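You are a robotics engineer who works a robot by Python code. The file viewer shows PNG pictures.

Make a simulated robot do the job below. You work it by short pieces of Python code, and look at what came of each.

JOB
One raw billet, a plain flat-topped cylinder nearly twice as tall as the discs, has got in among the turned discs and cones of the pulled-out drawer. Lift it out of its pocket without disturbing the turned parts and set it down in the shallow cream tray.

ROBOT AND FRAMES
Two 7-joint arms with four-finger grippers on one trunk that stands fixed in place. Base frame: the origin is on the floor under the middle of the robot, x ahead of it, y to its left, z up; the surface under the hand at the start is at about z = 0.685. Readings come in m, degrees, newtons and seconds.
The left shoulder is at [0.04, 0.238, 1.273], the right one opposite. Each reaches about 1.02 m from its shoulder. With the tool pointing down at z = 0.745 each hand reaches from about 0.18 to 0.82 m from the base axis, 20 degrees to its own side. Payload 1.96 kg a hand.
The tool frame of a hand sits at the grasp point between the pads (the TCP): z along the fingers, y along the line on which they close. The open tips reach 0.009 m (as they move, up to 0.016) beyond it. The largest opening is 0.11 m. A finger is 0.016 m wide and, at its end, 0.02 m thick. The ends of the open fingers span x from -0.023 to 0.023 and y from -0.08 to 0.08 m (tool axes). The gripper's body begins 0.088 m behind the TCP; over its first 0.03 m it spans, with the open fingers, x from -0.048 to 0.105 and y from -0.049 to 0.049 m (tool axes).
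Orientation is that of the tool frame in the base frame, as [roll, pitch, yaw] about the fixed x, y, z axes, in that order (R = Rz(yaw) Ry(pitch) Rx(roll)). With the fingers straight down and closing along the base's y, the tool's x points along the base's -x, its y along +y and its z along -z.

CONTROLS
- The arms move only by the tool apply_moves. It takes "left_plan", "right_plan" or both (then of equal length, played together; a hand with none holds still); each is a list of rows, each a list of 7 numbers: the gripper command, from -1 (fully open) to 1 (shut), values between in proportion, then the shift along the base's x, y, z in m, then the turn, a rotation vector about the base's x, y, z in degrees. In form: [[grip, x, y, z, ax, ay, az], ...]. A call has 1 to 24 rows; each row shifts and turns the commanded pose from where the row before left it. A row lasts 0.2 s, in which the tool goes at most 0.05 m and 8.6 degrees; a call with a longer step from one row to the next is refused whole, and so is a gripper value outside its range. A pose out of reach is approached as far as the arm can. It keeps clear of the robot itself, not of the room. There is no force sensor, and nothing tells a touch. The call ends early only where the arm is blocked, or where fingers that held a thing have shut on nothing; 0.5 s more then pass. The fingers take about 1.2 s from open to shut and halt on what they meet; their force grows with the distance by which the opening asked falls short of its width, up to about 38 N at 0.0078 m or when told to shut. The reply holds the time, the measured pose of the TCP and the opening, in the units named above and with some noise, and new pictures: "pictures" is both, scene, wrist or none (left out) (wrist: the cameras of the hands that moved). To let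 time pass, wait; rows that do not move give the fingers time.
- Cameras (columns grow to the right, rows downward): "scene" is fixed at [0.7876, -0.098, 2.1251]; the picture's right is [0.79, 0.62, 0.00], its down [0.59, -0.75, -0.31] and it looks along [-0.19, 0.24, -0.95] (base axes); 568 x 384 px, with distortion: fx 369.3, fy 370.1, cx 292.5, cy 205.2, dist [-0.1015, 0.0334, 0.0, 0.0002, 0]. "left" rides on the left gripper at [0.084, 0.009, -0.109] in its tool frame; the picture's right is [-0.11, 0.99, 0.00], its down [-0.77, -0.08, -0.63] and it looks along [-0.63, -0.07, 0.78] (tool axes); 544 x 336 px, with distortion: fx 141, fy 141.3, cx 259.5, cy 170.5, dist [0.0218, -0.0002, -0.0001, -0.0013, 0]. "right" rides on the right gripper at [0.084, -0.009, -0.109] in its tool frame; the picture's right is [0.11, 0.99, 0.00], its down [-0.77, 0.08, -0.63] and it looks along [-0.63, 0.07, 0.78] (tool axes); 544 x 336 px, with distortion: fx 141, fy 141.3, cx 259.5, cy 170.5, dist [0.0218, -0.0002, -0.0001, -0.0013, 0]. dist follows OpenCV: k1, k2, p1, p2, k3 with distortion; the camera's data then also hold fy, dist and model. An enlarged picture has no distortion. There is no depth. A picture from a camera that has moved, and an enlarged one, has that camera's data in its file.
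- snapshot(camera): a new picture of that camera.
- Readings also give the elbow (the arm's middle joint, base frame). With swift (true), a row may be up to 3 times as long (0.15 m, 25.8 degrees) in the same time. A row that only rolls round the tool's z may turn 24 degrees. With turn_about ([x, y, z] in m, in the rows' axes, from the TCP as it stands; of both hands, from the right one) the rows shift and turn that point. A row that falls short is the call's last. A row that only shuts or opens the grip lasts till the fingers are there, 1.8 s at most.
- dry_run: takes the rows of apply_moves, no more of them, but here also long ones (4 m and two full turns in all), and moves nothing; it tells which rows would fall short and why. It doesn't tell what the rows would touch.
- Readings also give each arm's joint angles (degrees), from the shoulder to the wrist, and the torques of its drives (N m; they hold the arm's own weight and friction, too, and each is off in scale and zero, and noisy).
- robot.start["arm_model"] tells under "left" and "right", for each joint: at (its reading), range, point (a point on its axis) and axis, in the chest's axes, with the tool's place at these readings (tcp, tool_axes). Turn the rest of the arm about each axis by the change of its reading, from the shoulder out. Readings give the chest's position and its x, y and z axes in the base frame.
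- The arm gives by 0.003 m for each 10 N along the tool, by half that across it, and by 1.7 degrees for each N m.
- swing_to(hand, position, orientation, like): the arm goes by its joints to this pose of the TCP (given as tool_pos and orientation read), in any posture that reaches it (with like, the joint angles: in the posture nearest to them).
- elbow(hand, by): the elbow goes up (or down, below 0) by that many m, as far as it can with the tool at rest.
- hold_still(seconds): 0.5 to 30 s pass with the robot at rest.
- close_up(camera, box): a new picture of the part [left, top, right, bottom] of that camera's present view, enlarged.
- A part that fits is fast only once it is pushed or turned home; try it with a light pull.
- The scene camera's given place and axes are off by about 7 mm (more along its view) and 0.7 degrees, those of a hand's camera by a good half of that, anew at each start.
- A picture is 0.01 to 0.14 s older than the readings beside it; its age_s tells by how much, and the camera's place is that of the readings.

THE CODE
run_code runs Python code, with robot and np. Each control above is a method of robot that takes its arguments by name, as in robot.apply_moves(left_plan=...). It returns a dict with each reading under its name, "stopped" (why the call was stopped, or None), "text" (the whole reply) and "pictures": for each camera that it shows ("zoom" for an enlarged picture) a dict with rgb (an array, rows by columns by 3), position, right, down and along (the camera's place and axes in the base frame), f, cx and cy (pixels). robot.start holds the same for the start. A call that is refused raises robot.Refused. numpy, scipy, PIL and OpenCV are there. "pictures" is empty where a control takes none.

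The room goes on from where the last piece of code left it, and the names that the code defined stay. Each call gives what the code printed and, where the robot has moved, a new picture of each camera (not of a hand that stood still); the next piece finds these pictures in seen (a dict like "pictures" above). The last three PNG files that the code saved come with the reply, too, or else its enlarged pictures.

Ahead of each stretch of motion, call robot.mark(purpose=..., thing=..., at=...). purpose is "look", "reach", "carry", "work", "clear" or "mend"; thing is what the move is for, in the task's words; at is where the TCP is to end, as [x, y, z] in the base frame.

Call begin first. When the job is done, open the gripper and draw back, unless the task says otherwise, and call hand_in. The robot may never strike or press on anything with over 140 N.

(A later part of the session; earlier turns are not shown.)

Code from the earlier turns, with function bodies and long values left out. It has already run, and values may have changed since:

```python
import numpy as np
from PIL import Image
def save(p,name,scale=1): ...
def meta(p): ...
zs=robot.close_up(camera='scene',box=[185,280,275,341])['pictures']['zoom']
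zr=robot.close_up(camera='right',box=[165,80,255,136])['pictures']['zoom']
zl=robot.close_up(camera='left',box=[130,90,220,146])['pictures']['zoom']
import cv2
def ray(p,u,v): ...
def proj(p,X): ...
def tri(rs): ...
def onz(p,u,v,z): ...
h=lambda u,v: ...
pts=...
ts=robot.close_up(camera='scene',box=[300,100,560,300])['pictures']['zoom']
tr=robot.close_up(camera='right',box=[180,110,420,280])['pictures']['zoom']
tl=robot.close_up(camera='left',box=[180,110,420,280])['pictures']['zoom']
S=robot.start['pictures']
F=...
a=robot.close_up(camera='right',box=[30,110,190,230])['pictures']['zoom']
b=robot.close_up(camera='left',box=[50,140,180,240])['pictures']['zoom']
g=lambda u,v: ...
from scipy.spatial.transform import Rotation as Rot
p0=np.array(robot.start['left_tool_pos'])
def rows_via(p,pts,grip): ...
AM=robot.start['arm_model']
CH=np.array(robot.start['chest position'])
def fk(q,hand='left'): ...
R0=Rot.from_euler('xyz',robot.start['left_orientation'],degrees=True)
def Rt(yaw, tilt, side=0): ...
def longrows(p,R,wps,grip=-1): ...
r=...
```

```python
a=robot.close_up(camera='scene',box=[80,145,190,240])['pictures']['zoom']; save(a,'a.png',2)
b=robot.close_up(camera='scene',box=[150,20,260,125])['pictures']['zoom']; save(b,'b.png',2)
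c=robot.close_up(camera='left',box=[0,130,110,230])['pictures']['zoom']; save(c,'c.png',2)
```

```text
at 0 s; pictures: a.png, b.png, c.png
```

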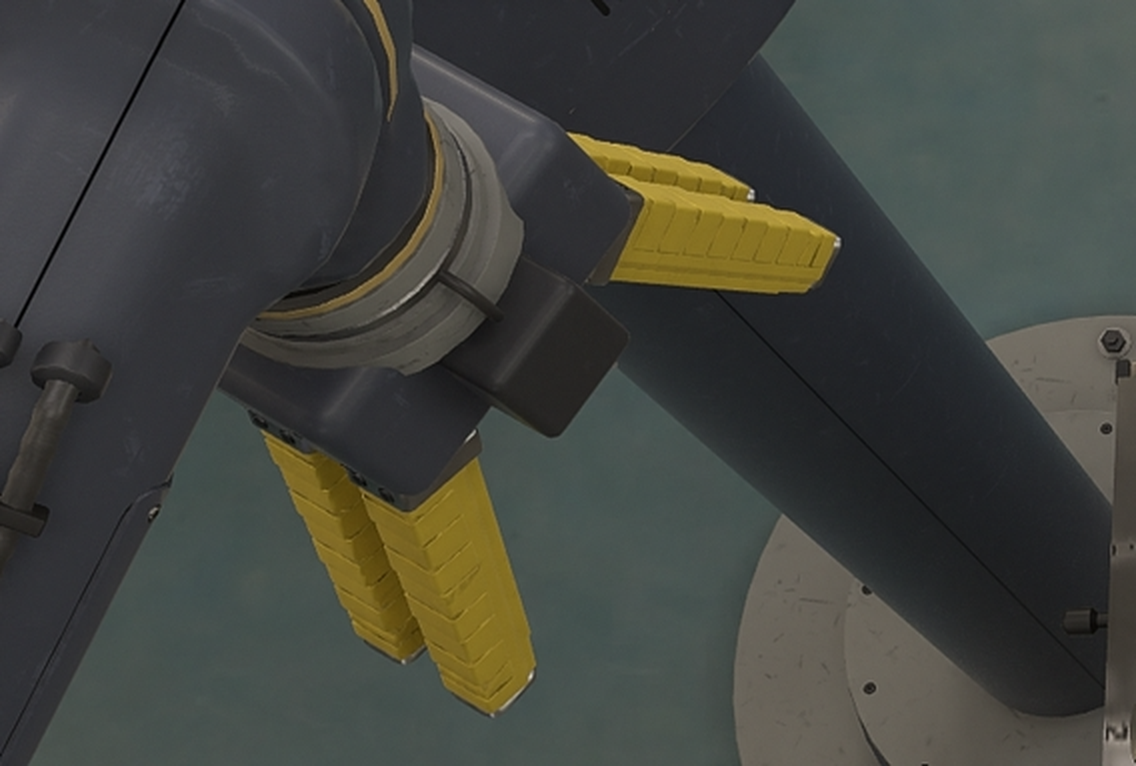

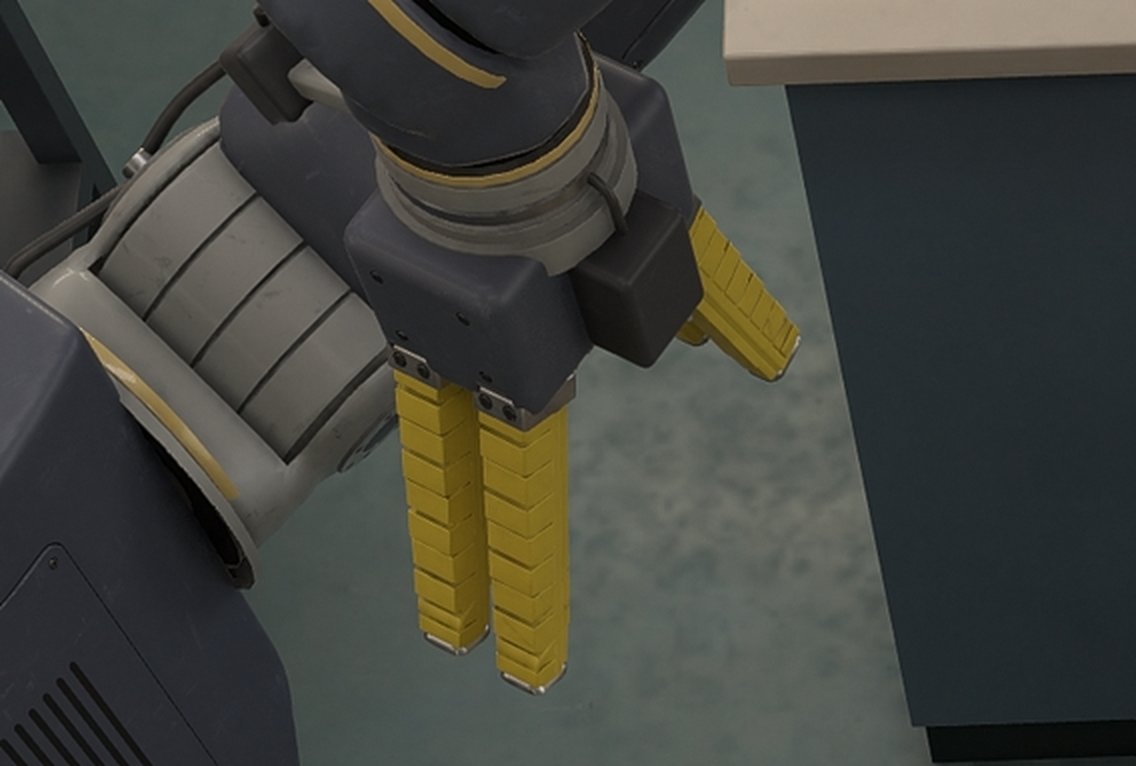

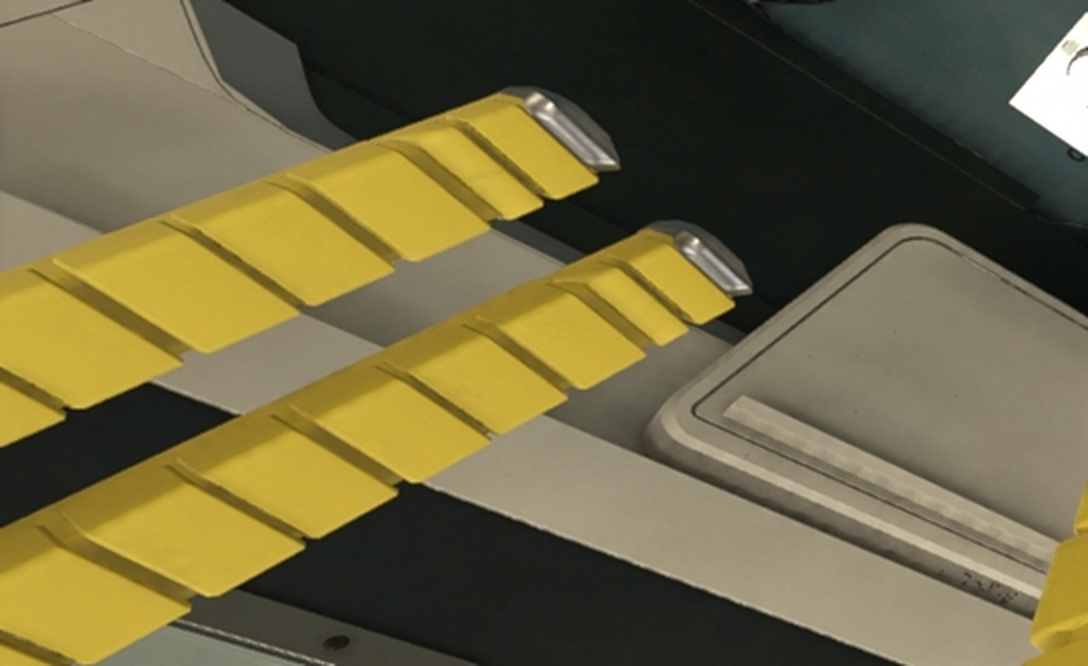

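```python
from scipy.optimize import least_squares
obs=[]
for k,v in pts.items():
    for ci,(p,uv) in enumerate(zip((zs,zr,zl),v)):
        if (k,ci) in (('C5',1),): continue
        obs.append((k,ci,p,h(*uv)))
cid={id(ts):0,id(tr):1,id(tl):2}
for k,v in F.items():
    for p,u,w in v: obs.append((k,cid[id(p)],p,h(u,w)))
for k,v in {'cornerNL':[(505,481),(797,80),(587,79)],'cornerNR':[None,(400,314),(336,363)],'hole':[(553,493),(785,150),(604,141)],'A1':[(531,524),(748,152),(561,154)],'B2':[(593,583),(711,239),(565,239)]}.items():
    for ci,(n,uv) in enumerate(zip(('scene','right','left'),v)):
        if uv: obs.append((k,ci,S[n],g(*uv)))
names=sorted({o[0] for o in obs})
X0=np.array([tri([ray(o[2],*o[3]) for o in obs if o[0]==n])[0] for n in names])
def corr(p,c):
    M=np.array([p['right'],p['down'],p['along']]).T
    M2=M@Rot.from_rotvec(c[3:]).as_matrix()
    q=dict(p); q['position']=p['position']+M@c[:3]; q['right'],q['down'],q['along']=M2.T; return q
def res(x):
    C=x[:18].reshape(3,6); X=dict(zip(names,x[18:].reshape(-1,3))); r=[]
    for k,ci,p,uv in obs: r+=list((proj(corr(p,C[ci]),X[k])-uv)/(0.5 if 'dist' in p else 1.0))
    for ci,s in enumerate((1,.6,.6)): r+=list(C[ci,:3]/(0.005*s))+list(C[ci,3:]/np.radians(0.5*s))
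    for k in ('C5','E1','E2','cornerNL','cornerNR','hole'): r.append((X[k][2]-0.685)/0.004)
    return np.array(r)
sol=least_squares(res,np.r_[np.zeros(18),X0.ravel()],loss='soft_l1')
C=sol.x[:18].reshape(3,6); XX=dict(zip(names,sol.x[18:].reshape(-1,3)))
print(C[:,:3],np.degrees(C[:,3:]),sol.cost)
for k in names: print(k,XX[k])
zc=corr(zs,C[0]); zt=XX['A5'][2]
print('dia',np.linalg.norm(onz(zc,*h(206,398),zt)-onz(zc,*h(450,390),zt)),np.linalg.norm(onz(zc,*h(335,265),zt)-onz(zc,*h(322,523),zt)))
B=XX['A5']
for yaw,sg in ((-5,1),(85,-1)):
  for tilt in (4,6,8,10,12,14):
    Q=Rt(yaw,sg*tilt)
    r=robot.dry_run(left_plan=longrows(p0,R0,[([0.42,0.12,1.0],Rt(yaw/2,sg*tilt/2)),([B[0],B[1],0.80],Q),([B[0],B[1],0.705],Q)]))
    print(yaw,tilt,r['text'][:130])
```

```text
[[-0.0006 -0.0013 -0.0037]
 [-0.0003  0.0005  0.0002]
 [ 0.0002 -0.0019  0.0016]] [[ 0.3441 -0.4178  0.1762]
 [-0.263  -0.1217 -0.0382]
 [ 0.2678  0.2465  0.1006]] 14.034140072717001
A1 [0.2503 0.0443 0.7304]
A4 [ 0.4417 -0.1807  0.7015]
A5 [ 0.5048 -0.2564  0.7139]
A6 [ 0.5685 -0.331   0.7001]
B2 [0.3887 0.0344 0.7154]
B5 [ 0.5827 -0.1917  0.6986]
C5 [ 0.6596 -0.1267  0.6846]
E1 [0.5585 0.3053 0.684 ]
E2 [0.6223 0.2286 0.6854]
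cornerNL [0.1486 0.0881 0.6852]
cornerNR [ 0.7225 -0.5971  0.6859]
dark corner [0.8821 0.0617 1.1111]
hole [0.2293 0.1151 0.6863]
tower base [0.8975 0.2227 1.1085]
tower top [0.8925 0.2269 1.3017]
tray bot NR [0.7381 0.225  1.1069]
tray top NL [0.5723 0.3683 1.1633]
tray top NR [0.7356 0.2241 1.1625]
wall corner [0.5155 0.4774 1.1043]
dia 0.07466612727744289 0.07586051039077849
-5 4 left hand would fall short: row 3 (row 3: the arm would meet the robot's body; short by 0.012 m and 0.0 degrees; no clear posture 
-5 6 left hand would fall short: row 3 (row 3: the arm would meet the robot's body; short by 0.024 m and 0.0 degrees; no clear posture 
-5 8 every row is in reach
-5 10 every row is in reach
-5 12 every row is in reach
-5 14 every row is in reach
85 4 every row is in reach
85 6 every row is in reach
85 8 every row is in reach
85 10 every row is in reach
85 12 every row is in reach
85 14 every row is in reach
at 0 s; pictures: scene
```

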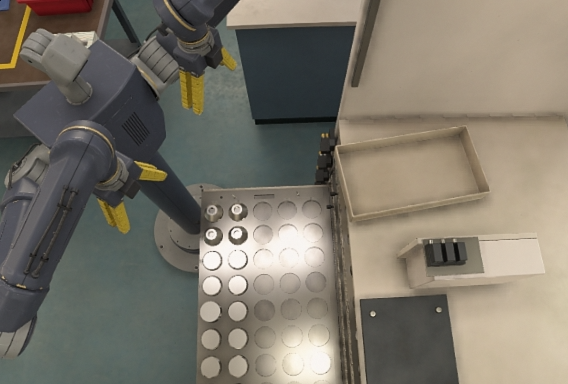

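```python
rng=np.array(AM['left']['range'])
SH=np.array([0.0411,0.2386,1.2727])
def swivel(P):
    w=P[5]-SH; u=w/np.linalg.norm(w); e=P[3]-SH; e=e-u*(e@u)
    up=np.array([0,0,1.])-u*u[2]; up/=np.linalg.norm(up); lf=np.cross(up,u)
    return np.degrees(np.arctan2(e@lf,e@up))
def ik(p,Q,sw,q0):
    def f(q):
        t,R,P,A=fk(q)
        return np.r_[(t-p)*100,(Rot.from_matrix(R)*Q.inv()).as_rotvec()*30,((swivel(P)-sw+180)%360-180)*0.05]
    s=least_squares(f,np.clip(q0,rng[:,0]+.1,rng[:,1]-.1),bounds=(rng[:,0],rng[:,1]))
    return s.x,s.cost
W0=np.array([0.5155,0.4774]); wd=np.array([0.766,0.643]); wn=np.array([0.643,-0.766])
def walld(P):
    d=9
    for a,b in ((P[1],P[3]),(P[3],P[4]),(P[4],P[5]),(P[5],P[6])):
        for s in np.linspace(0,1,30):
            x=(a+(b-a)*s)[:2]-W0; al=x@wd; n=x@wn
            d=min(d,n if al>0 else np.hypot(al,max(n,0)))
    return d
q0=np.array(robot.start['left_joint angles'])
print('start swivel',swivel(fk(q0)[2]))
for name,p,Q in (('pick',[B[0],B[1],0.705],Rt(85,-7)),('place85',[0.735,0.36,1.13],Rt(85,-7)),('over85',[0.735,0.36,1.22],Rt(85,-7)),('place-5',[0.735,0.36,1.13],Rt(15,10))):
    q=q0.copy(); print(name)
    for sw in (40,20,0,-20,40,60,90,120,150,180):
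        q,c=ik(np.array(p),Q,sw,q); P=fk(q)[2]
        print('  ',sw,np.round(q),round(c,3),P[3],round(walld(P),3))
```

```text
start swivel 79.8095237758615
pick
   40 [  72.  -23. -131.   51.  -93.   54.  -34.] 0.831 [0.4134 0.0427 1.1314] 0.432
   20 [  73.  -23. -132.   52.  -91.   53.  -33.] 2.477 [0.4157 0.0433 1.1369] 0.431
   0 [  74.  -23. -134.   53.  -89.   51.  -32.] 5.027 [0.4176 0.0437 1.1417] 0.43
   -20 [  75.  -23. -135.   54.  -88.   50.  -32.] 8.494 [0.4193 0.0442 1.1459] 0.429
   40 [  72.  -23. -131.   51.  -93.   54.  -34.] 0.831 [0.4134 0.0427 1.1314] 0.432
   60 [  71.  -23. -129.   50.  -96.   56.  -35.] 0.066 [0.4104 0.0421 1.1246] 0.434
   90 [  63.  -19. -110.   49. -120.   70.  -40.] 0.0 [0.3997 0.0644 1.0778] 0.422
   120 [  52.  -18.  -86.   49. -150.   86.  -51.] 0.0 [0.366  0.0734 1.0197] 0.428
   150 [  46.  -19.  -74.   49. -164.   92.  -59.] 0.307 [0.3435 0.0673 0.9968] 0.442
   180 [  46.  -19.  -73.   48. -164.   92.  -59.] 2.574 [0.3427 0.0658 0.9969] 0.443
place85
   40 [ 119.   28. -147.   59.  -61.   85. -111.] 0.005 [0.4054 0.428  1.4409] 0.048
   20 [ 119.   28. -147.   59.  -61.   85. -111.] 0.604 [0.4059 0.4275 1.4406] 0.048
   0 [ 119.   27. -147.   59.  -61.   85. -111.] 2.2 [0.4063 0.4269 1.4403] 0.049
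   -20 [ 119.   27. -147.   59.  -61.   85. -111.] 4.794 [0.4068 0.4263 1.4399] 0.049
   40 [ 119.   28. -147.   59.  -61.   85. -111.] 0.005 [0.4054 0.428  1.4409] 0.048
   60 [ 113.   33. -128.   59.  -82.   94. -107.] 0.0 [0.4032 0.4604 1.4016] 0.022
   90 [  98.   38.  -92.   59. -117.  115. -111.] 0.0 [0.4079 0.4837 1.3207] 0.003
   120 [  82.   34.  -56.   60. -160.  142. -129.] 0.0 [0.4217 0.4644 1.2398] 0.018
   150 [  81.   34.  -53.   60. -164.  144. -131.] 0.968 [0.4226 0.4619 1.2338] 0.02
   180 [  81.   34.  -52.   60. -164.  144. -131.] 4.156 [0.4222 0.4623 1.2326] 0.019
over85
   40 [ 124.   26. -147.   54.  -64.   97. -117.] 0.007 [0.3946 0.4138 1.4758] 0.058
   20 [ 124.   26. -147.   53.  -64.   97. -118.] 0.622 [0.3952 0.4131 1.4754] 0.058
   0 [ 124.   25. -147.   53.  -64.   97. -118.] 2.234 [0.3957 0.4125 1.475 ] 0.059
   -20 [ 124.   25. -147.   53.  -64.   97. -118.] 4.843 [0.3963 0.4118 1.4746] 0.059
   40 [ 124.   26. -147.   54.  -64.   97. -117.] 0.007 [0.3946 0.4138 1.4758] 0.058
   60 [ 118.   31. -128.   54.  -83.  105. -115.] 0.0 [0.3968 0.4428 1.4422] 0.034
   90 [ 105.   35.  -93.   54. -120.  124. -118.] 0.0 [0.4094 0.4653 1.372 ] 0.016
   120 [  92.   32.  -60.   54. -164.  152. -138.] 0.003 [0.429  0.4517 1.3051] 0.026
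   150 [  92.   33.  -59.   54. -164.  152. -137.] 1.231 [0.4286 0.4525 1.3036] 0.026
   180 [  92.   33.  -59.   54. -164.  151. -137.] 4.679 [0.4283 0.4533 1.3021] 0.025
place-5
   40 [ 124.   29. -147.   74.  -74.   69. -160.] 0.014 [0.3842 0.4401 1.4691] 0.056
   20 [ 124.   29. -147.   74.  -74.   69. -161.] 0.681 [0.3846 0.4396 1.469 ] 0.057
   0 [ 124.   29. -147.   74.  -74.   69. -161.] 2.346 [0.385  0.4391 1.4689] 0.057
   -20 [ 124.   29. -147.   74.  -74.   69. -161.] 5.008 [0.3854 0.4385 1.4687] 0.057
   40 [ 124.   29. -147.   74.  -74.   69. -160.] 0.014 [0.3842 0.4401 1.4691] 0.056
   60 [ 117.   36. -129.   74.  -93.   81. -159.] 0.0 [0.3836 0.4776 1.4228] 0.031
   90 [  98.   41.  -92.   74. -127.  107. -167.] 0.0 [0.3913 0.5069 1.3206] 0.01
   120 [  90.   41.  -78.   75. -140.  117. -172.] 0.5 [0.3954 0.5056 1.2824] 0.009
   150 [  89.   41.  -76.   75. -142.  118. -172.] 3.023 [0.395  0.5063 1.2761] 0.01
   180 [  88.   41.  -74.   76. -144.  119. -172.] 7.687 [0.3945 0.5069 1.2704] 0.01
at 0 s; pictures: none, as the robot has not moved
```

```python
a=robot.close_up(camera='scene',box=[290,0,440,190])['pictures']['zoom']; save(a,'a.png',2)
b=robot.close_up(camera='right',box=[350,140,544,336])['pictures']['zoom']; save(b,'b.png',2)
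c=robot.close_up(camera='scene',box=[0,100,200,384])['pictures']['zoom']; save(c,'c.png',2)
for p in (a,b,c): print(meta(p))
```

```text
{'position': array([ 0.7876, -0.098 ,  2.1251]), 'right': array([0.7885, 0.6151, 0.    ]), 'down': array([ 0.5854, -0.7505, -0.3068]), 'along': array([-0.1887,  0.2419, -0.9518]), 'f': 711.5, 'cx': 137.9, 'cy': 412.0, 'age_s': 0.116}
{'position': array([ 0.2684, -0.1233,  1.4868]), 'right': array([-0.2546,  0.967 ,  0.0023]), 'down': array([0.7514, 0.1963, 0.63  ]), 'along': array([ 0.6087,  0.1621, -0.7766]), 'f': 247.1, 'cx': 71.4, 'cy': 52.9, 'age_s': 0.111}
{'position': array([ 0.7876, -0.098 ,  2.1251]), 'right': array([0.7885, 0.6151, 0.    ]), 'down': array([ 0.5854, -0.7505, -0.3068]), 'along': array([-0.1887,  0.2419, -0.9518]), 'f': 466.4, 'cx': 412.9, 'cy': 140.9, 'age_s': 0.116}
at 0 s; pictures: a.png, b.png, c.png
```

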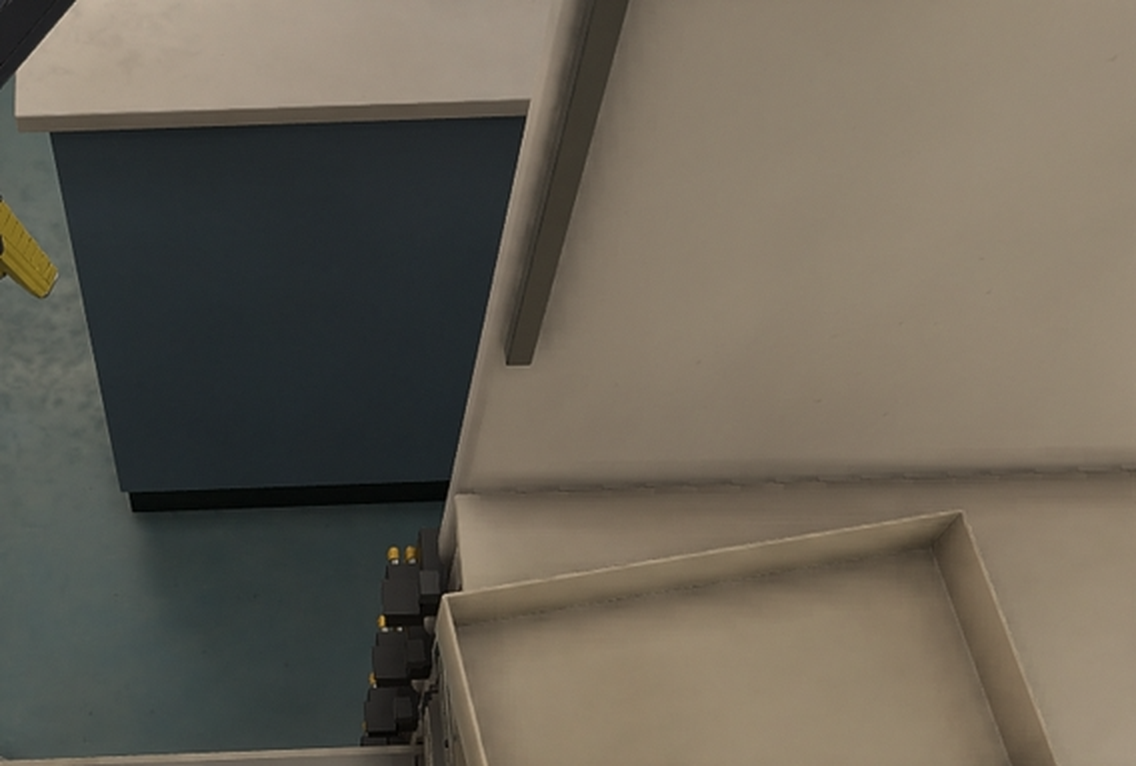

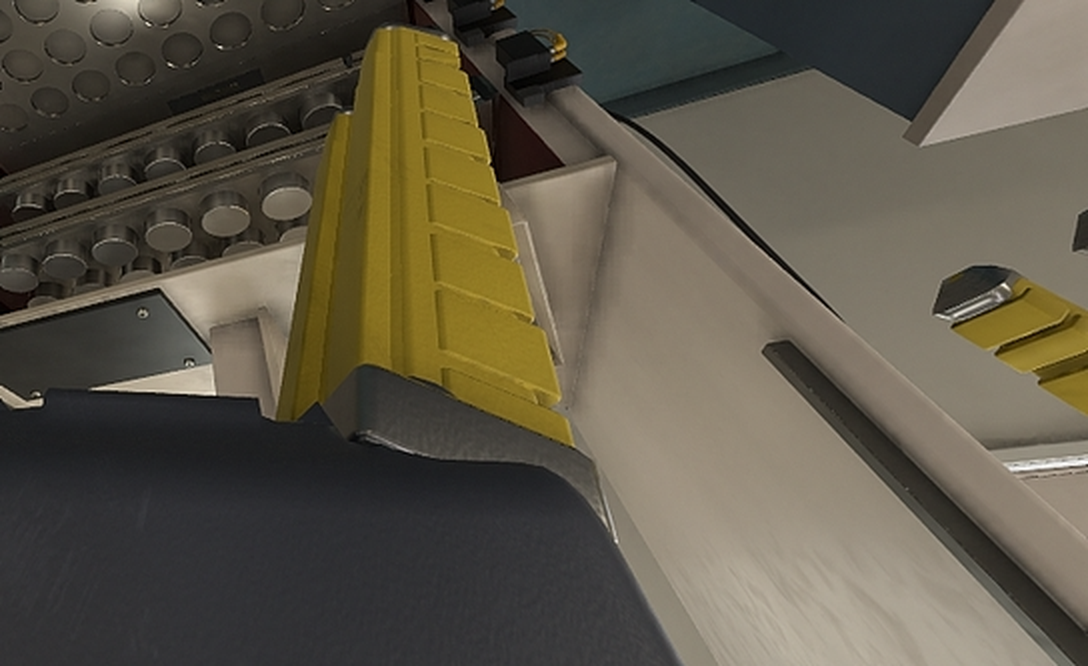

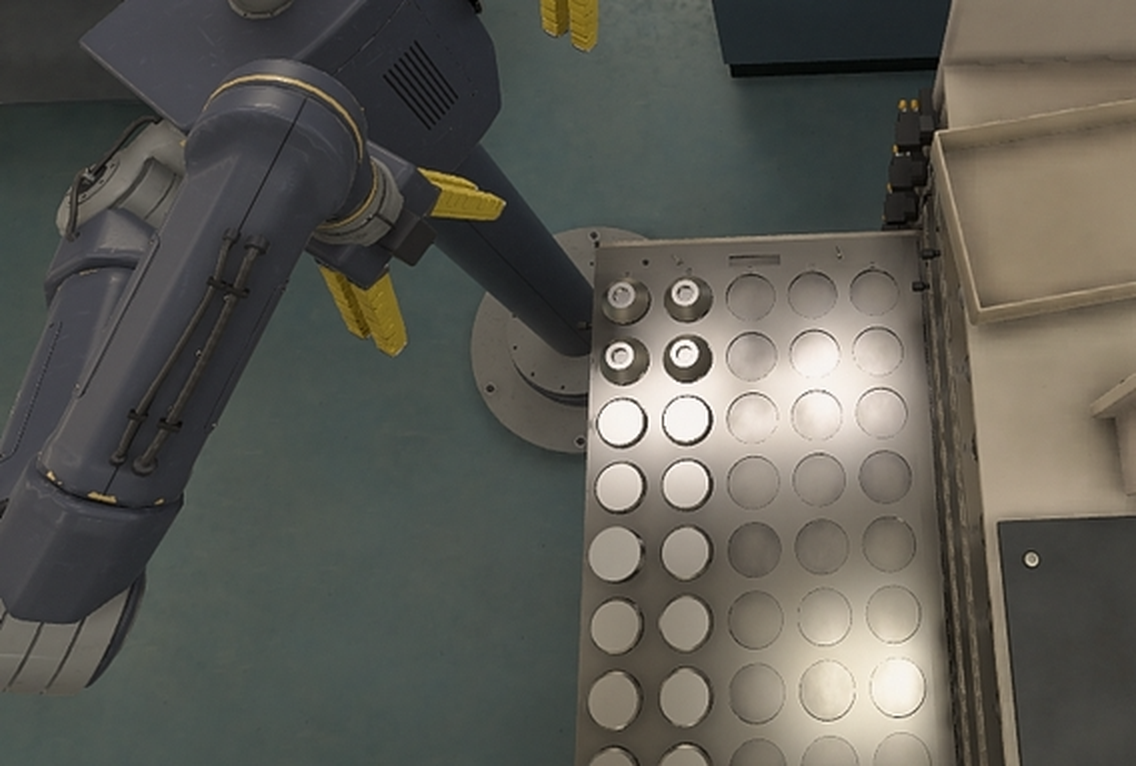

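```python
ac,bc,cc=corr(a,C[0]),corr(b,C[1]),corr(c,C[0])
def xy(rs):
    A=np.zeros((2,2));bb=np.zeros(2)
    for o,d in rs:
        d=d[:2]/np.linalg.norm(d[:2]);M=np.eye(2)-np.outer(d,d);A+=M;bb+=M@o[:2]
    return np.linalg.solve(A,bb)
print('edge',xy([ray(ac,*h(526,118)),ray(ac,*h(450,480)),ray(bc,*h(840,318)),ray(bc,*h(1003,463))]))
print('bar',tri([ray(ac,*h(507,364)),ray(bc,*h(778,343))]),tri([ray(ac,*h(531,364)),ray(bc,*h(762,352))]))
Pr=fk(robot.start['right_joint angles'],'right')[2]
print([2*proj(cc,x) for x in Pr[3:6]])
print('forearm',np.linalg.norm(onz(cc,*h(38,460),Pr[4][2])-onz(cc,*h(183,505),Pr[4][2])), 'elbow',np.linalg.norm(onz(cc,*h(140,610),Pr[3][2])-Pr[3]))
tc=corr(ts,C[0]); TC={n:onz(tc,*h(*uv),1.163) for n,uv in dict(NL=(197,187),NR=(261,444),FR=(781,352),FL=(689,107)).items()}
print(TC)
ta=TC['FR']-TC['NR'];ta/=np.linalg.norm(ta); tb=np.array([-ta[1],ta[0],0])
for yaw,tilt in ((85,-6),(138,-6),(48,-6),(138,10),(90,10),(48,10),(20,10)):
  for al,bl in ((0.08,0.08),(0.10,0.06),(0.13,0.06),(0.13,0.08),(0.16,0.065),(0.16,0.09)):
    p=TC['NR']+ta*al+tb*bl; out=[]
    for z in (1.13,1.21):
      p[2]=z
      for sw in (45,80):
        q,cst=ik(p,Rt(yaw,tilt),sw,np.array([113,33,-128,59,-82,94,-107+yaw-85.])); P=fk(q)[2]
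        out.append((round(walld(P),3),int(q[3]),round(cst,2)))
    print(yaw,tilt,al,bl,p[:2],*[f'{float(o[0])}/{o[1]}/{float(o[2])}' for o in out])
```

```text
edge [0.4945 0.5061]
bar (array([0.531 , 0.4774, 1.296 ]), [0.0034, 0.0034]) (array([0.5463, 0.4852, 1.2964]), [0.001, 0.001])
[array([ 40.5945, 602.1267]), array([114.2293, 475.6447]), array([281.2614, 143.0582])]
forearm 0.10182598789531672 elbow 0.0663678769027155
{'NL': array([0.5723, 0.3677, 1.163 ]), 'NR': array([0.7355, 0.2235, 1.163 ]), 'FR': array([1.0068, 0.5264, 1.163 ]), 'FL': array([0.8462, 0.6706, 1.163 ])}
85 -6 0.08 0.08 [0.7293 0.3364] 0.056/63/0.0 0.017/63/0.0 0.065/58/0.0 0.027/58/0.0
85 -6 0.1 0.06 [0.7575 0.338 ] 0.07/53/0.0 0.035/53/0.0 0.08/47/0.0 0.048/47/0.0
85 -6 0.13 0.06 [0.7776 0.3603] 0.073/42/0.0 0.045/42/0.0 0.087/34/0.0 0.064/34/0.0
85 -6 0.13 0.08 [0.7627 0.3737] 0.054/48/0.0 0.023/48/0.0 0.065/41/0.0 0.038/41/0.0
85 -6 0.16 0.065 [0.7939 0.386 ] 0.083/28/0.0 0.065/28/0.0 0.113/9/0.02 0.112/9/0.02
85 -6 0.16 0.09 [0.7752 0.4027] 0.052/38/0.0 0.027/38/0.0 0.067/29/0.0 0.048/29/0.0
138 -6 0.08 0.08 [0.7293 0.3364] 0.054/69/0.0 0.013/69/0.0 0.065/65/0.0 0.023/65/0.0
138 -6 0.1 0.06 [0.7575 0.338 ] 0.064/60/0.0 0.025/60/0.0 0.073/55/0.0 0.036/55/0.0
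138 -6 0.13 0.06 [0.7776 0.3603] 0.062/52/0.0 0.028/52/0.0 0.072/46/0.0 0.042/46/0.0
138 -6 0.13 0.08 [0.7627 0.3737] 0.046/56/0.0 0.01/56/0.0 0.055/51/0.0 0.021/51/0.0
138 -6 0.16 0.065 [0.7939 0.386 ] 0.061/42/0.0 0.034/42/0.0 0.075/34/0.0 0.052/34/0.0
138 -6 0.16 0.09 [0.7752 0.4027] 0.038/49/0.0 0.006/49/0.0 0.048/42/0.0 0.02/42/0.0
48 -6 0.08 0.08 [0.7293 0.3364] 0.066/58/0.0 0.028/58/0.0 0.075/53/0.0 0.04/53/0.0
48 -6 0.1 0.06 [0.7575 0.338 ] 0.083/47/0.0 0.051/47/0.0 0.094/41/0.0 0.067/41/0.0
48 -6 0.13 0.06 [0.7776 0.3603] 0.091/35/0.0 0.068/35/0.0 0.109/25/0.0 0.089/27/0.02
48 -6 0.13 0.08 [0.7627 0.3737] 0.069/42/0.0 0.041/42/0.0 0.082/34/0.0 0.06/34/0.0
48 -6 0.16 0.065 [0.7939 0.386 ] 0.102/20/0.1 0.087/22/0.13 0.095/24/1.41 0.081/24/1.58
48 -6 0.16 0.09 [0.7752 0.4027] 0.071/30/0.0 0.052/30/0.0 0.074/28/0.35 0.057/29/0.47
138 10 0.08 0.08 [0.7293 0.3364] 0.098/56/0.0 0.06/56/0.0 0.109/51/0.0 0.074/51/0.0
138 10 0.1 0.06 [0.7575 0.338 ] 0.117/44/0.0 0.087/44/0.0 0.131/37/0.0 0.106/37/0.0
138 10 0.13 0.06 [0.7776 0.3603] 0.129/30/0.0 0.11/30/0.0 0.161/12/0.0 0.154/13/0.0
138 10 0.13 0.08 [0.7627 0.3737] 0.104/39/0.0 0.078/39/0.0 0.119/30/0.0 0.1/30/0.0
138 10 0.16 0.065 [0.7939 0.386 ] 0.149/9/0.15 0.149/9/0.15 0.147/9/1.18 0.147/9/1.18
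138 10 0.16 0.09 [0.7752 0.4027] 0.108/26/0.0 0.092/26/0.0 0.134/9/0.04 0.134/9/0.04
90 10 0.08 0.08 [0.7293 0.3364] 0.093/66/0.0 0.049/66/0.0 0.102/62/0.0 0.06/62/0.0
90 10 0.1 0.06 [0.7575 0.338 ] 0.104/57/0.0 0.066/57/0.0 0.115/51/0.0 0.079/51/0.0
90 10 0.13 0.06 [0.7776 0.3603] 0.105/48/0.0 0.072/48/0.0 0.116/41/0.0 0.088/41/0.0
90 10 0.13 0.08 [0.7627 0.3737] 0.087/53/0.0 0.051/53/0.0 0.097/48/0.0 0.065/48/0.0
90 10 0.16 0.065 [0.7939 0.386 ] 0.106/38/0.0 0.081/38/0.0 0.122/29/0.0 0.103/29/0.0
90 10 0.16 0.09 [0.7752 0.4027] 0.08/46/0.0 0.049/46/0.0 0.092/40/0.0 0.065/40/0.0
48 10 0.08 0.08 [0.7293 0.3364] 0.079/73/0.0 0.034/73/0.0 0.089/69/0.0 0.043/69/0.0
48 10 0.1 0.06 [0.7575 0.338 ] 0.087/65/0.0 0.044/65/0.0 0.096/61/0.0 0.054/61/0.0
48 10 0.13 0.06 [0.7776 0.3603] 0.082/58/0.0 0.044/58/0.0 0.092/53/0.0 0.056/53/0.0
48 10 0.13 0.08 [0.7627 0.3737] 0.067/62/0.0 0.028/62/0.0 0.076/57/0.0 0.038/57/0.0
48 10 0.16 0.065 [0.7939 0.386 ] 0.077/50/0.0 0.044/50/0.0 0.088/44/0.0 0.058/44/0.0
48 10 0.16 0.09 [0.7752 0.4027] 0.057/56/0.0 0.02/56/0.0 0.066/51/0.0 0.032/51/0.0
20 10 0.08 0.08 [0.7293 0.3364] 0.068/76/0.0 0.024/76/0.0 0.079/72/0.0 0.033/72/0.0
20 10 0.1 0.06 [0.7575 0.338 ] 0.073/68/0.0 0.031/68/0.0 0.082/64/0.0 0.04/64/0.0
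20 10 0.13 0.06 [0.7776 0.3603] 0.068/61/0.0 0.029/61/0.0 0.077/56/0.0 0.04/56/0.0
20 10 0.13 0.08 [0.7627 0.3737] 0.054/65/0.0 0.014/65/0.0 0.063/60/0.0 0.023/60/0.0
20 10 0.16 0.065 [0.7939 0.386 ] 0.062/53/0.0 0.027/53/0.0 0.06/51/0.37 0.039/52/0.55
20 10 0.16 0.09 [0.7752 0.4027] 0.042/59/0.0 0.005/59/0.0 0.045/55/0.1 0.018/56/0.22
at 0 s; pictures: none, as the robot has not moved
```

```python
trc,tlc=corr(tr,C[1]),corr(tl,C[2])
cn=np.array([-0.763,-0.646])
for n,v in {'knob top':[(tc,186,362),(tlc,470,205)],'knob2':[(tc,172,409),(tlc,458,149),(trc,620,187)],'sensor':[(tc,150,146),(tlc,634,80),(trc,857,165)]}.items():
    X,e=tri([ray(p,*h(u,w)) for p,u,w in v]); print(n,X,e,(X[:2]-W0)@cn)
from scipy.interpolate import PchipInterpolator,CubicSpline
E0=np.array([0.50,0.478]); E1=np.array([0.49,0.505])
def segpts(a,b,n=12): return a+(b-a)*np.linspace(0,1,n)[:,None]
def spheres(q,hand='left'):
    t,R,P,A=fk(q,hand); out=[]
    out+=[(x,0.06,'up') for x in segpts(P[1],P[1]-A[2]*0.40)]+[(P[3],0.07,'elb')]
    out+=[(x,0.053,'fore') for x in segpts(P[4]+A[4]*0.08,P[5])]
    out+=[(x,0.065,'wrist') for x in segpts(P[5],t-R[:,2]*0.13,4)]
    out+=[(t+R@np.array([0.085,0.009,-0.115]),0.035,'cam'),(t+R@np.array([-0.055,0,-0.14]),0.035,'box')]
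    out+=[(t+R@np.array([0,s*0.055,-0.01]),0.03,'fing') for s in (-1,1)]
    return out
tR,RR,PR,AR=fk(robot.start['right_joint angles'],'right')
RS=[(x,0.065) for x in segpts(PR[5],tR-RR[:,2]*0.13,4)]+[(tR+RR@np.array([0,s*0.06,-0.01]),0.035) for s in (-1,1)]+[(x,0.055) for x in segpts(PR[3],PR[5])]+[(tR+RR@np.array([0.085,0,-0.115]),0.035),(tR+RR@np.array([-0.055,0,-0.14]),0.035)]
def boxd(x,o,lo,hi):
    l=np.array([(x[:2]-o)@wd,(x[:2]-o)@wn,x[2]]); return np.linalg.norm(np.maximum(0,np.maximum(np.array(lo)-l,l-np.array(hi))))
def clear(q):
    sp=spheres(q)
    w=min(boxd(x,E0,[0,-0.05,0],[1,0.012,3])-r for x,r,n in sp)
    cab=min(min(boxd(x,W0,[0,0,0],[1,1.2,1.108]),boxd(x,W0,[-0.08,0,0],[1,1.2,1.0]))-r for x,r,n in sp)
    tw=min(boxd(x,np.array([0.893,0.226]),[0,0,0],[0.4,0.13,1.34])-r for x,r,n in sp)
    rh=min(np.linalg.norm(x-y)-r-s for x,r,n in sp for y,s in RS)
    return np.array([w,cab,tw,rh])
def spline(wps,n):
    w=np.array(wps,float); d=np.linalg.norm(np.diff(w[:,:3],axis=0),axis=1); d=np.maximum(d,np.abs(np.diff(w[:,3]))/8.6*0.05)
    s=np.r_[0,np.cumsum(d)]
    return PchipInterpolator(s,w)(np.linspace(0,s[-1],n+1))[1:]
def check(path,qs,sws=(55,80,105)):
    Q={s:qs.copy() for s in sws}
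    for w in path:
        o=[]
        for s in sws:
            Q[s],cst=ik(w[:3],Rt(w[3],w[4]),s,Q[s]); o.append(np.round(clear(Q[s])*1000).astype(int))
        print(np.round(w,3),*o,np.round(Q[sws[1]]))
appr=[[*p0,8.8,0],[0.42,0.14,1.38,6,2],[0.54,0.04,1.27,3,4],[0.57,-0.05,1.08,0,7],[0.53,-0.19,0.89,-4,10],[0.505,-0.256,0.80,-5,10]]
check(spline(appr,20),q0)
```

```text
knob top [0.6238 0.3168 0.9534] [0.001, 0.001] 0.021137815479289238
knob2 [0.6237 0.3152 0.8143] [0.001, 0.0013, 0.0008] 0.022235204500958332
sensor [0.4602 0.4804 0.9396] [0.0031, 0.0029, 0.0021] 0.040302422173488145
[0.347 0.18  1.41  7.798 0.727] [220 397 503 105] [130 397 503 105] [ 44 313 503 105] [ 142.   41.  -92.  116.  -85.  125. -137.]
[0.385 0.161 1.396 6.859 1.399] [193 375 466  91] [101 375 466  91] [ 32 291 466  91] [ 137.   38.  -91.  113.  -90.  124. -137.]
[0.42  0.14  1.38  6.004 1.997] [168 353 433  86] [ 82 353 433  86] [ 30 271 433  86] [ 132.   35.  -90.  110.  -94.  123. -138.]
[0.454 0.118 1.36  5.235 2.504] [148 331 401  91] [ 67 331 401  91] [ 30 253 401  91] [ 128.   31.  -90.  107.  -98.  122. -139.]
[0.487 0.094 1.336 4.526 2.947] [133 306 370  88] [ 62 306 370  88] [ 33 237 370  88] [ 124.   28.  -90.  104. -101.  121. -139.]
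[0.516 0.069 1.309 3.853 3.378] [125 282 346  73] [ 59 282 346  73] [ 44 222 346  73] [ 120.   25.  -90.  101. -105.  119. -139.]
[0.536 0.046 1.279 3.194 3.848] [119 262 333  66] [ 60 262 333  66] [ 57 205 333  66] [ 116.   22.  -91.   99. -107.  116. -138.]
[0.547 0.026 1.246 2.542 4.399] [117 246 330  66] [ 65 246 330  66] [ 70 187 330  66] [ 113.   20.  -91.   98. -109.  113. -136.]
[0.556 0.008 1.207 1.922 5.022] [119 232 331  79] [ 72 232 331  79] [ 81 167 322  79] [ 110.   17.  -92.   98. -111.  110. -133.]
[ 0.563 -0.01   1.165  1.314  5.68 ] [125 209 338 100] [ 82 209 334 100] [ 92 148 319 100] [ 106.   15.  -94.   98. -114.  106. -131.]
[ 0.568 -0.028  1.122  0.694  6.339] [136 186 347 104] [ 95 186 326 104] [105 133 318 104] [ 103.   13.  -95.   97. -117.  103. -128.]
[ 0.57  -0.049  1.082  0.041  6.964] [153 174 350 112] [113 174 323 114] [120 124 320 114] [  99.   11.  -97.   96. -119.  100. -126.]
[ 0.568 -0.072  1.045 -0.693  7.622] [173 176 348 114] [131 176 322 128] [135 122 324 128] [  96.    8.  -99.   95. -122.   98. -123.]
[ 0.562 -0.097  1.01  -1.506  8.36 ] [193 189 347 114] [151 186 322 135] [153 128 330 135] [  94.    4. -100.   93. -124.   95. -121.]
[ 0.553 -0.124  0.975 -2.334  9.069] [217 212 347 115] [174 184 325 146] [174 134 338 146] [  91.    1. -102.   91. -126.   93. -118.]
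[ 0.544 -0.152  0.94  -3.109  9.64 ] [243 237 355 116] [199 187 333 164] [197 134 349 165] [  88.   -3. -104.   88. -128.   90. -116.]
[ 0.534 -0.179  0.905 -3.768  9.964] [271 261 369 102] [227 197 347 175] [221 140 363 190] [  85.   -7. -106.   84. -129.   88. -114.]
[ 0.525 -0.205  0.87  -4.268 10.   ] [299 280 388  89] [255 206 364 170] [246 153 381 220] [  82.  -11. -109.   79. -130.   85. -114.]
[ 0.515 -0.23   0.835 -4.678 10.   ] [325 288 410  83] [285 212 387 164] [274 171 402 225] [  79.  -15. -111.   74. -130.   82. -113.]
[ 0.505 -0.256  0.8   -5.    10.   ] [335 265 424 113] [315 226 414 162] [304 197 427 220] [  76.  -19. -114.   67. -129.   79. -113.]
at 0 s; pictures: none, as the robot has not moved
```

```python
appr=[[*p0,8.8,0],[0.42,0.135,1.415,6,2],[0.54,0.04,1.33,3,4],[0.575,-0.05,1.10,0,7],[0.53,-0.19,0.90,-4,10],[0.503,-0.256,0.80,-5,10]]
carry=[[0.503,-0.256,0.79,-5,10],[0.55,-0.16,0.90,10,10],[0.61,-0.05,1.06,40,10],[0.68,0.07,1.21,75,10],[0.735,0.21,1.24,105,10],[0.755,0.32,1.23,128,10],[0.762,0.36,1.19,135,10],[0.762,0.36,1.13,135,10]]
al=appr[1:]+[[0.503,-0.256,0.703,-5,10]]+carry
r=robot.dry_run(left_plan=longrows(p0,R0,[(w[:3],Rt(w[3],w[4])) for w in al])); print(r['text'])
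check(spline(carry,22),np.array([76,-19,-114,67,-129,79,-113.]),sws=(50,75,100))
```

```text
every row is in reach
[ 0.517 -0.227  0.821 -1.271 10.   ] [334 295 418  76] [293 221 390 154] [274 174 398 218] [  80.  -16. -115.   72. -125.   78. -108.]
[ 0.531 -0.198  0.853  3.028 10.   ] [312 281 397  77] [263 215 367 160] [246 156 377 224] [  83.  -12. -113.   77. -126.   81. -105.]
[ 0.544 -0.171  0.886  7.836 10.   ] [287 257 378  88] [236 206 349 169] [222 146 360 212] [  86.   -8. -111.   81. -125.   84. -103.]
[ 0.558 -0.145  0.92  13.183 10.   ] [263 235 364 103] [213 199 336 171] [200 143 346 189] [  89.   -5. -109.   84. -125.   87. -100.]
[ 0.571 -0.121  0.955 19.336 10.   ] [242 215 355 116] [192 199 328 163] [182 147 335 171] [  92.   -2. -107.   86. -124.   91.  -98.]
[ 0.584 -0.097  0.991 26.085 10.   ] [223 196 352 117] [174 196 323 155] [167 142 327 157] [  95.    1. -105.   87. -122.   94.  -96.]
[ 0.597 -0.073  1.027 33.168 10.   ] [206 180 349 121] [158 180 320 151] [153 141 320 152] [  97.    3. -104.   87. -121.   98.  -93.]
[ 0.611 -0.049  1.062 40.32  10.   ] [192 170 328 129] [144 170 315 153] [140 144 311 156] [ 100.    6. -102.   86. -120.  102.  -92.]
[ 0.625 -0.024  1.099 47.662 10.   ] [178 157 301 143] [133 157 301 160] [130 152 301 164] [ 103.    8. -101.   84. -118.  106.  -91.]
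[ 0.641  0.001  1.138 55.33  10.   ] [166 159 274 160] [124 159 274 169] [122 159 274 169] [ 105.    9. -100.   81. -118.  110.  -91.]
[ 0.657  0.027  1.174 63.163 10.   ] [157 149 247 170] [116 149 247 174] [115 149 247 174] [ 108.   11. -100.   77. -118.  115.  -91.]
[ 0.672  0.055  1.201 71.003 10.   ] [149 132 220 187] [109 132 220 190] [107 132 220 190] [ 109.   12. -100.   73. -118.  119.  -90.]
[ 0.687  0.085  1.216 78.725 10.   ] [139 117 185 211] [100 117 185 216] [ 97 117 185 216] [ 110.   13. -101.   69. -119.  122.  -90.]
[ 0.703  0.12   1.227 86.432 10.   ] [129 107 145 239] [ 91 107 145 247] [ 86 107 145 247] [ 111.   14. -102.   65. -120.  125.  -89.]
[ 0.718  0.157  1.235 94.147 10.   ] [119 107 107 246] [ 83 107 107 262] [ 77 107 107 266] [ 111.   16. -103.   60. -121.  127.  -89.]
[  0.731   0.195   1.24  101.862  10.   ] [107 111  80 251] [ 73 111  80 267] [ 68 111  80 270] [ 111.   17. -104.   55. -123.  129.  -89.]
[  0.74    0.232   1.24  109.708  10.   ] [ 92 111  73 257] [ 60 111  73 272] [ 56 111  73 276] [ 111.   18. -105.   51. -124.  131.  -87.]
[  0.747   0.27    1.237 117.849  10.   ] [ 77 109  75 262] [ 47 109  75 276] [ 42 109  75 281] [ 110.   19. -106.   47. -125.  132.  -86.]
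[  0.753   0.307   1.232 125.414  10.   ] [ 64 104  53 266] [ 37 104  53 280] [ 31 104  53 284] [ 109.   20. -107.   42. -126.  133.  -84.]
[  0.759   0.344   1.216 132.325  10.   ] [ 51  88  44 270] [ 27  88  44 283] [ 22  88  44 287] [ 107.   21. -107.   37. -126.  133.  -83.]
[  0.762   0.36    1.177 135.     10.   ] [ 38  49  49 276] [ 14  49  49 289] [  9  49  49 294] [ 105.   23. -107.   38. -124.  128.  -78.]
[  0.762   0.36    1.13  135.     10.   ] [ 28   2  49 281] [  4   2  49 295] [ -1   2  49 301] [ 102.   24. -107.   42. -121.  122.  -72.]
at 0 s; pictures: scene
```

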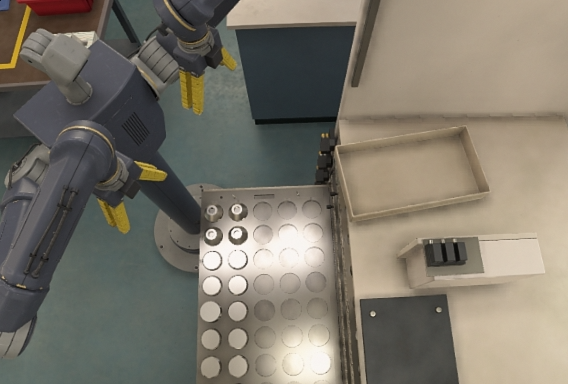

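```python
for tilt in (10,13,16):
  for yaw in (125,138,150):
   for al_,bl in ((0.10,0.06),(0.115,0.06),(0.13,0.06)):
    p=TC['NR']+ta*al_+tb*bl; out=[]
    for z in (1.13,1.21):
      p[2]=z
      for sw in (50,85):
        q,cst=ik(p,Rt(yaw,tilt),sw,np.array([102,24,-107,42,-121,122,-72.])); cl=clear(q)
        out.append(f'{cl[0]*1000:.0f}/{cl[2]*1000:.0f}/q4={q[3]:.0f}/{cst:.2f}')
    print(tilt,yaw,al_,bl,p[:2],*out)
```

```text
10 125 0.1 0.06 [0.7575 0.338 ] 31/51/q4=48/0.00 -2/51/q4=48/0.00 48/51/q4=41/0.00 16/51/q4=41/0.00
10 125 0.115 0.06 [0.7676 0.3492] 35/45/q4=42/0.00 5/45/q4=42/0.00 54/45/q4=35/0.00 27/45/q4=35/0.00
10 125 0.13 0.06 [0.7776 0.3603] 42/42/q4=36/0.00 16/42/q4=36/0.00 66/42/q4=26/0.00 46/42/q4=26/0.00
10 138 0.1 0.06 [0.7575 0.338 ] 34/39/q4=44/0.00 3/39/q4=44/0.00 52/39/q4=37/0.00 23/39/q4=37/0.00
10 138 0.115 0.06 [0.7676 0.3492] 40/37/q4=38/0.00 12/37/q4=38/0.00 61/37/q4=29/0.00 39/37/q4=29/0.00
10 138 0.13 0.06 [0.7776 0.3603] 50/38/q4=31/0.00 28/38/q4=31/0.00 90/38/q4=13/0.00 80/38/q4=13/0.00
10 150 0.1 0.06 [0.7575 0.338 ] 36/38/q4=41/0.00 6/38/q4=41/0.00 55/38/q4=34/0.00 29/38/q4=34/0.00
10 150 0.115 0.06 [0.7676 0.3492] 43/39/q4=35/0.00 18/39/q4=35/0.00 69/39/q4=24/0.00 51/39/q4=24/0.00
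10 150 0.13 0.06 [0.7776 0.3603] 57/42/q4=25/0.00 39/42/q4=25/0.00 87/44/q4=10/0.09 87/44/q4=10/0.09
13 125 0.1 0.06 [0.7575 0.338 ] 41/47/q4=45/0.00 9/47/q4=45/0.00 58/47/q4=38/0.00 29/47/q4=38/0.00
13 125 0.115 0.06 [0.7676 0.3492] 46/41/q4=39/0.00 18/41/q4=39/0.00 66/41/q4=31/0.00 43/41/q4=31/0.00
13 125 0.13 0.06 [0.7776 0.3603] 55/38/q4=32/0.00 32/38/q4=32/0.00 86/38/q4=19/0.00 71/38/q4=19/0.00
13 138 0.1 0.06 [0.7575 0.338 ] 46/34/q4=40/0.00 18/34/q4=40/0.00 66/34/q4=32/0.00 41/34/q4=32/0.00
13 138 0.115 0.06 [0.7676 0.3492] 54/32/q4=33/0.00 30/32/q4=33/0.00 82/32/q4=22/0.00 66/32/q4=22/0.00
13 138 0.13 0.06 [0.7776 0.3603] 70/33/q4=23/0.00 54/33/q4=23/0.00 95/36/q4=10/0.15 95/36/q4=10/0.15
13 150 0.1 0.06 [0.7575 0.338 ] 50/33/q4=36/0.00 24/33/q4=36/0.00 73/33/q4=26/0.00 53/33/q4=26/0.00
13 150 0.115 0.06 [0.7676 0.3492] 62/35/q4=27/0.00 43/35/q4=27/0.00 96/36/q4=10/0.03 96/36/q4=10/0.03
13 150 0.13 0.06 [0.7776 0.3603] 90/38/q4=10/0.01 90/38/q4=10/0.01 91/43/q4=10/0.64 91/43/q4=10/0.64
16 125 0.1 0.06 [0.7575 0.338 ] 52/44/q4=42/0.00 22/44/q4=42/0.00 69/44/q4=35/0.00 43/44/q4=35/0.00
16 125 0.115 0.06 [0.7676 0.3492] 59/37/q4=36/0.00 33/37/q4=36/0.00 81/37/q4=27/0.00 61/37/q4=27/0.00
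16 125 0.13 0.06 [0.7776 0.3603] 71/33/q4=28/0.00 51/33/q4=28/0.00 105/35/q4=10/0.02 105/35/q4=10/0.02
16 138 0.1 0.06 [0.7575 0.338 ] 60/29/q4=36/0.00 35/29/q4=36/0.00 83/29/q4=26/0.00 64/29/q4=26/0.00
16 138 0.115 0.06 [0.7676 0.3492] 73/27/q4=27/0.00 53/27/q4=27/0.00 106/29/q4=10/0.03 106/29/q4=10/0.03
16 138 0.13 0.06 [0.7776 0.3603] 100/29/q4=10/0.01 100/29/q4=10/0.01 100/35/q4=10/0.63 100/35/q4=10/0.63
16 150 0.1 0.06 [0.7575 0.338 ] 68/28/q4=29/0.00 47/28/q4=29/0.00 106/29/q4=10/0.00 106/29/q4=10/0.00
16 150 0.115 0.06 [0.7676 0.3492] 100/30/q4=13/0.00 90/30/q4=13/0.00 100/35/q4=10/0.44 100/35/q4=10/0.44
16 150 0.13 0.06 [0.7776 0.3603] 94/37/q4=10/0.38 94/37/q4=10/0.38 95/42/q4=10/1.68 94/42/q4=10/1.68
at 0 s; pictures: none, as the robot has not moved
```

```python
TILT=13
appr=[[*p0,8.8,0],[0.42,0.135,1.415,6,2],[0.54,0.04,1.33,3,5],[0.575,-0.05,1.10,0,9],[0.535,-0.185,0.90,-4,12.5],[0.503,-0.256,0.785,-5,TILT]]
path=spline(appr,22)
rows=longrows(p0,R0,[(w[:3],Rt(w[3],w[4])) for w in path])
print(max(np.linalg.norm(r[1:4]) for r in rows))
d=robot.dry_run(left_plan=rows+[[-1,0,0,-0.045,0,0,0],[-1,0,0,-0.045,0,0,0]]); print(d['text'])
def rep(r):
    q=np.array(r['left_joint angles']); print(r['stopped'],r['left_tool_pos'],r['left_orientation'],r['left_finger_gap'],q,r['left_joint torques'],r['left_elbow'],'swivel',round(swivel(fk(q)[2])),clear(q))
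if 'every row' in d['text']:
    robot.mark(purpose='reach',thing='raw billet',at=[0.503,-0.256,0.705])
    r=robot.apply_moves(left_plan=rows); rep(r)
    cur=path[-1].copy()
```

```text
0.04699008753477381
every row is in reach
None [0.5047, -0.2563, 0.7854] [179.7, 12.8, 174.7] 0.11 [  76.9  -21.2 -119.6   66.5 -127.1   74.  -107.8] [27.52, -4.38, 9.61, -0.18, -0.39, -0.14, 0.02] [0.4304, 0.0497, 1.1652] swivel 74 [0.3266 0.2381 0.423  0.1485]
at 5 s; pictures: scene, left
```

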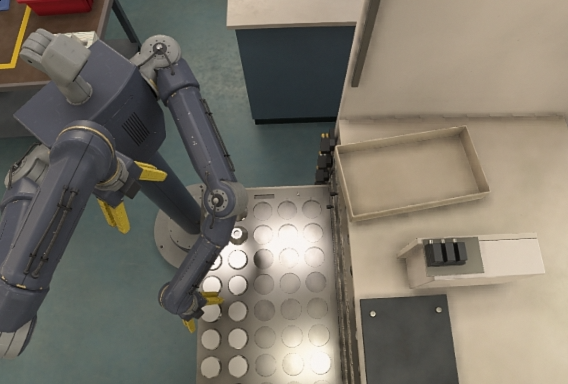

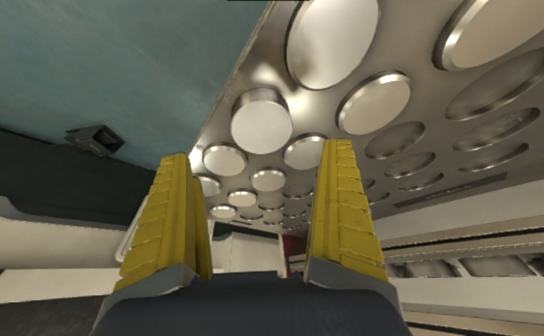

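```python
r_pre=r
w1=robot.close_up(camera='left',box=[190,70,350,200])['pictures']['zoom']; print(meta(w1))
w1c=corr(w1,C[2])
def circ(c,rad,n=72):
    t=np.linspace(0,2*np.pi,n,endpoint=False); return np.array(c)+rad*np.c_[np.cos(t),np.sin(t),0*t]
def overlay(p,sets,name,sc=2):
    im=np.array(Image.fromarray(p['rgb']).resize((p['rgb'].shape[1]*sc,p['rgb'].shape[0]*sc),Image.LANCZOS))
    for P,col in sets:
        for X in P:
            u=(proj(p,X)+.5)*sc-.5
            if np.all(np.abs(u)<5000): cv2.circle(im,(int(round(u[0])),int(round(u[1]))),1,col,-1)
    Image.fromarray(im).save(name)
overlay(w1c,[(circ(B,0.0375),(255,0,0)),(circ([B[0],B[1],0.685],0.0375),(0,255,0)),(circ(XX['A6'],0.034),(0,0,255))],'a.png')
w2=robot.close_up(camera='left',box=[200,0,440,180])['pictures']['zoom']; save(w2,'b.png',2)
s2=robot.close_up(camera='scene',box=[150,270,260,345])['pictures']['zoom']; save(s2,'c.png',2)
```

```text
{'position': array([ 0.3995, -0.2392,  0.8719]), 'right': array([0.1916, 0.9811, 0.027 ]), 'down': array([ 0.6019, -0.1393,  0.7863]), 'along': array([ 0.7753, -0.1344, -0.6172]), 'f': 364.9, 'cx': 244.8, 'cy': 256.5, 'age_s': 0.117}
at 5 s; pictures: a.png, b.png, c.png
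```

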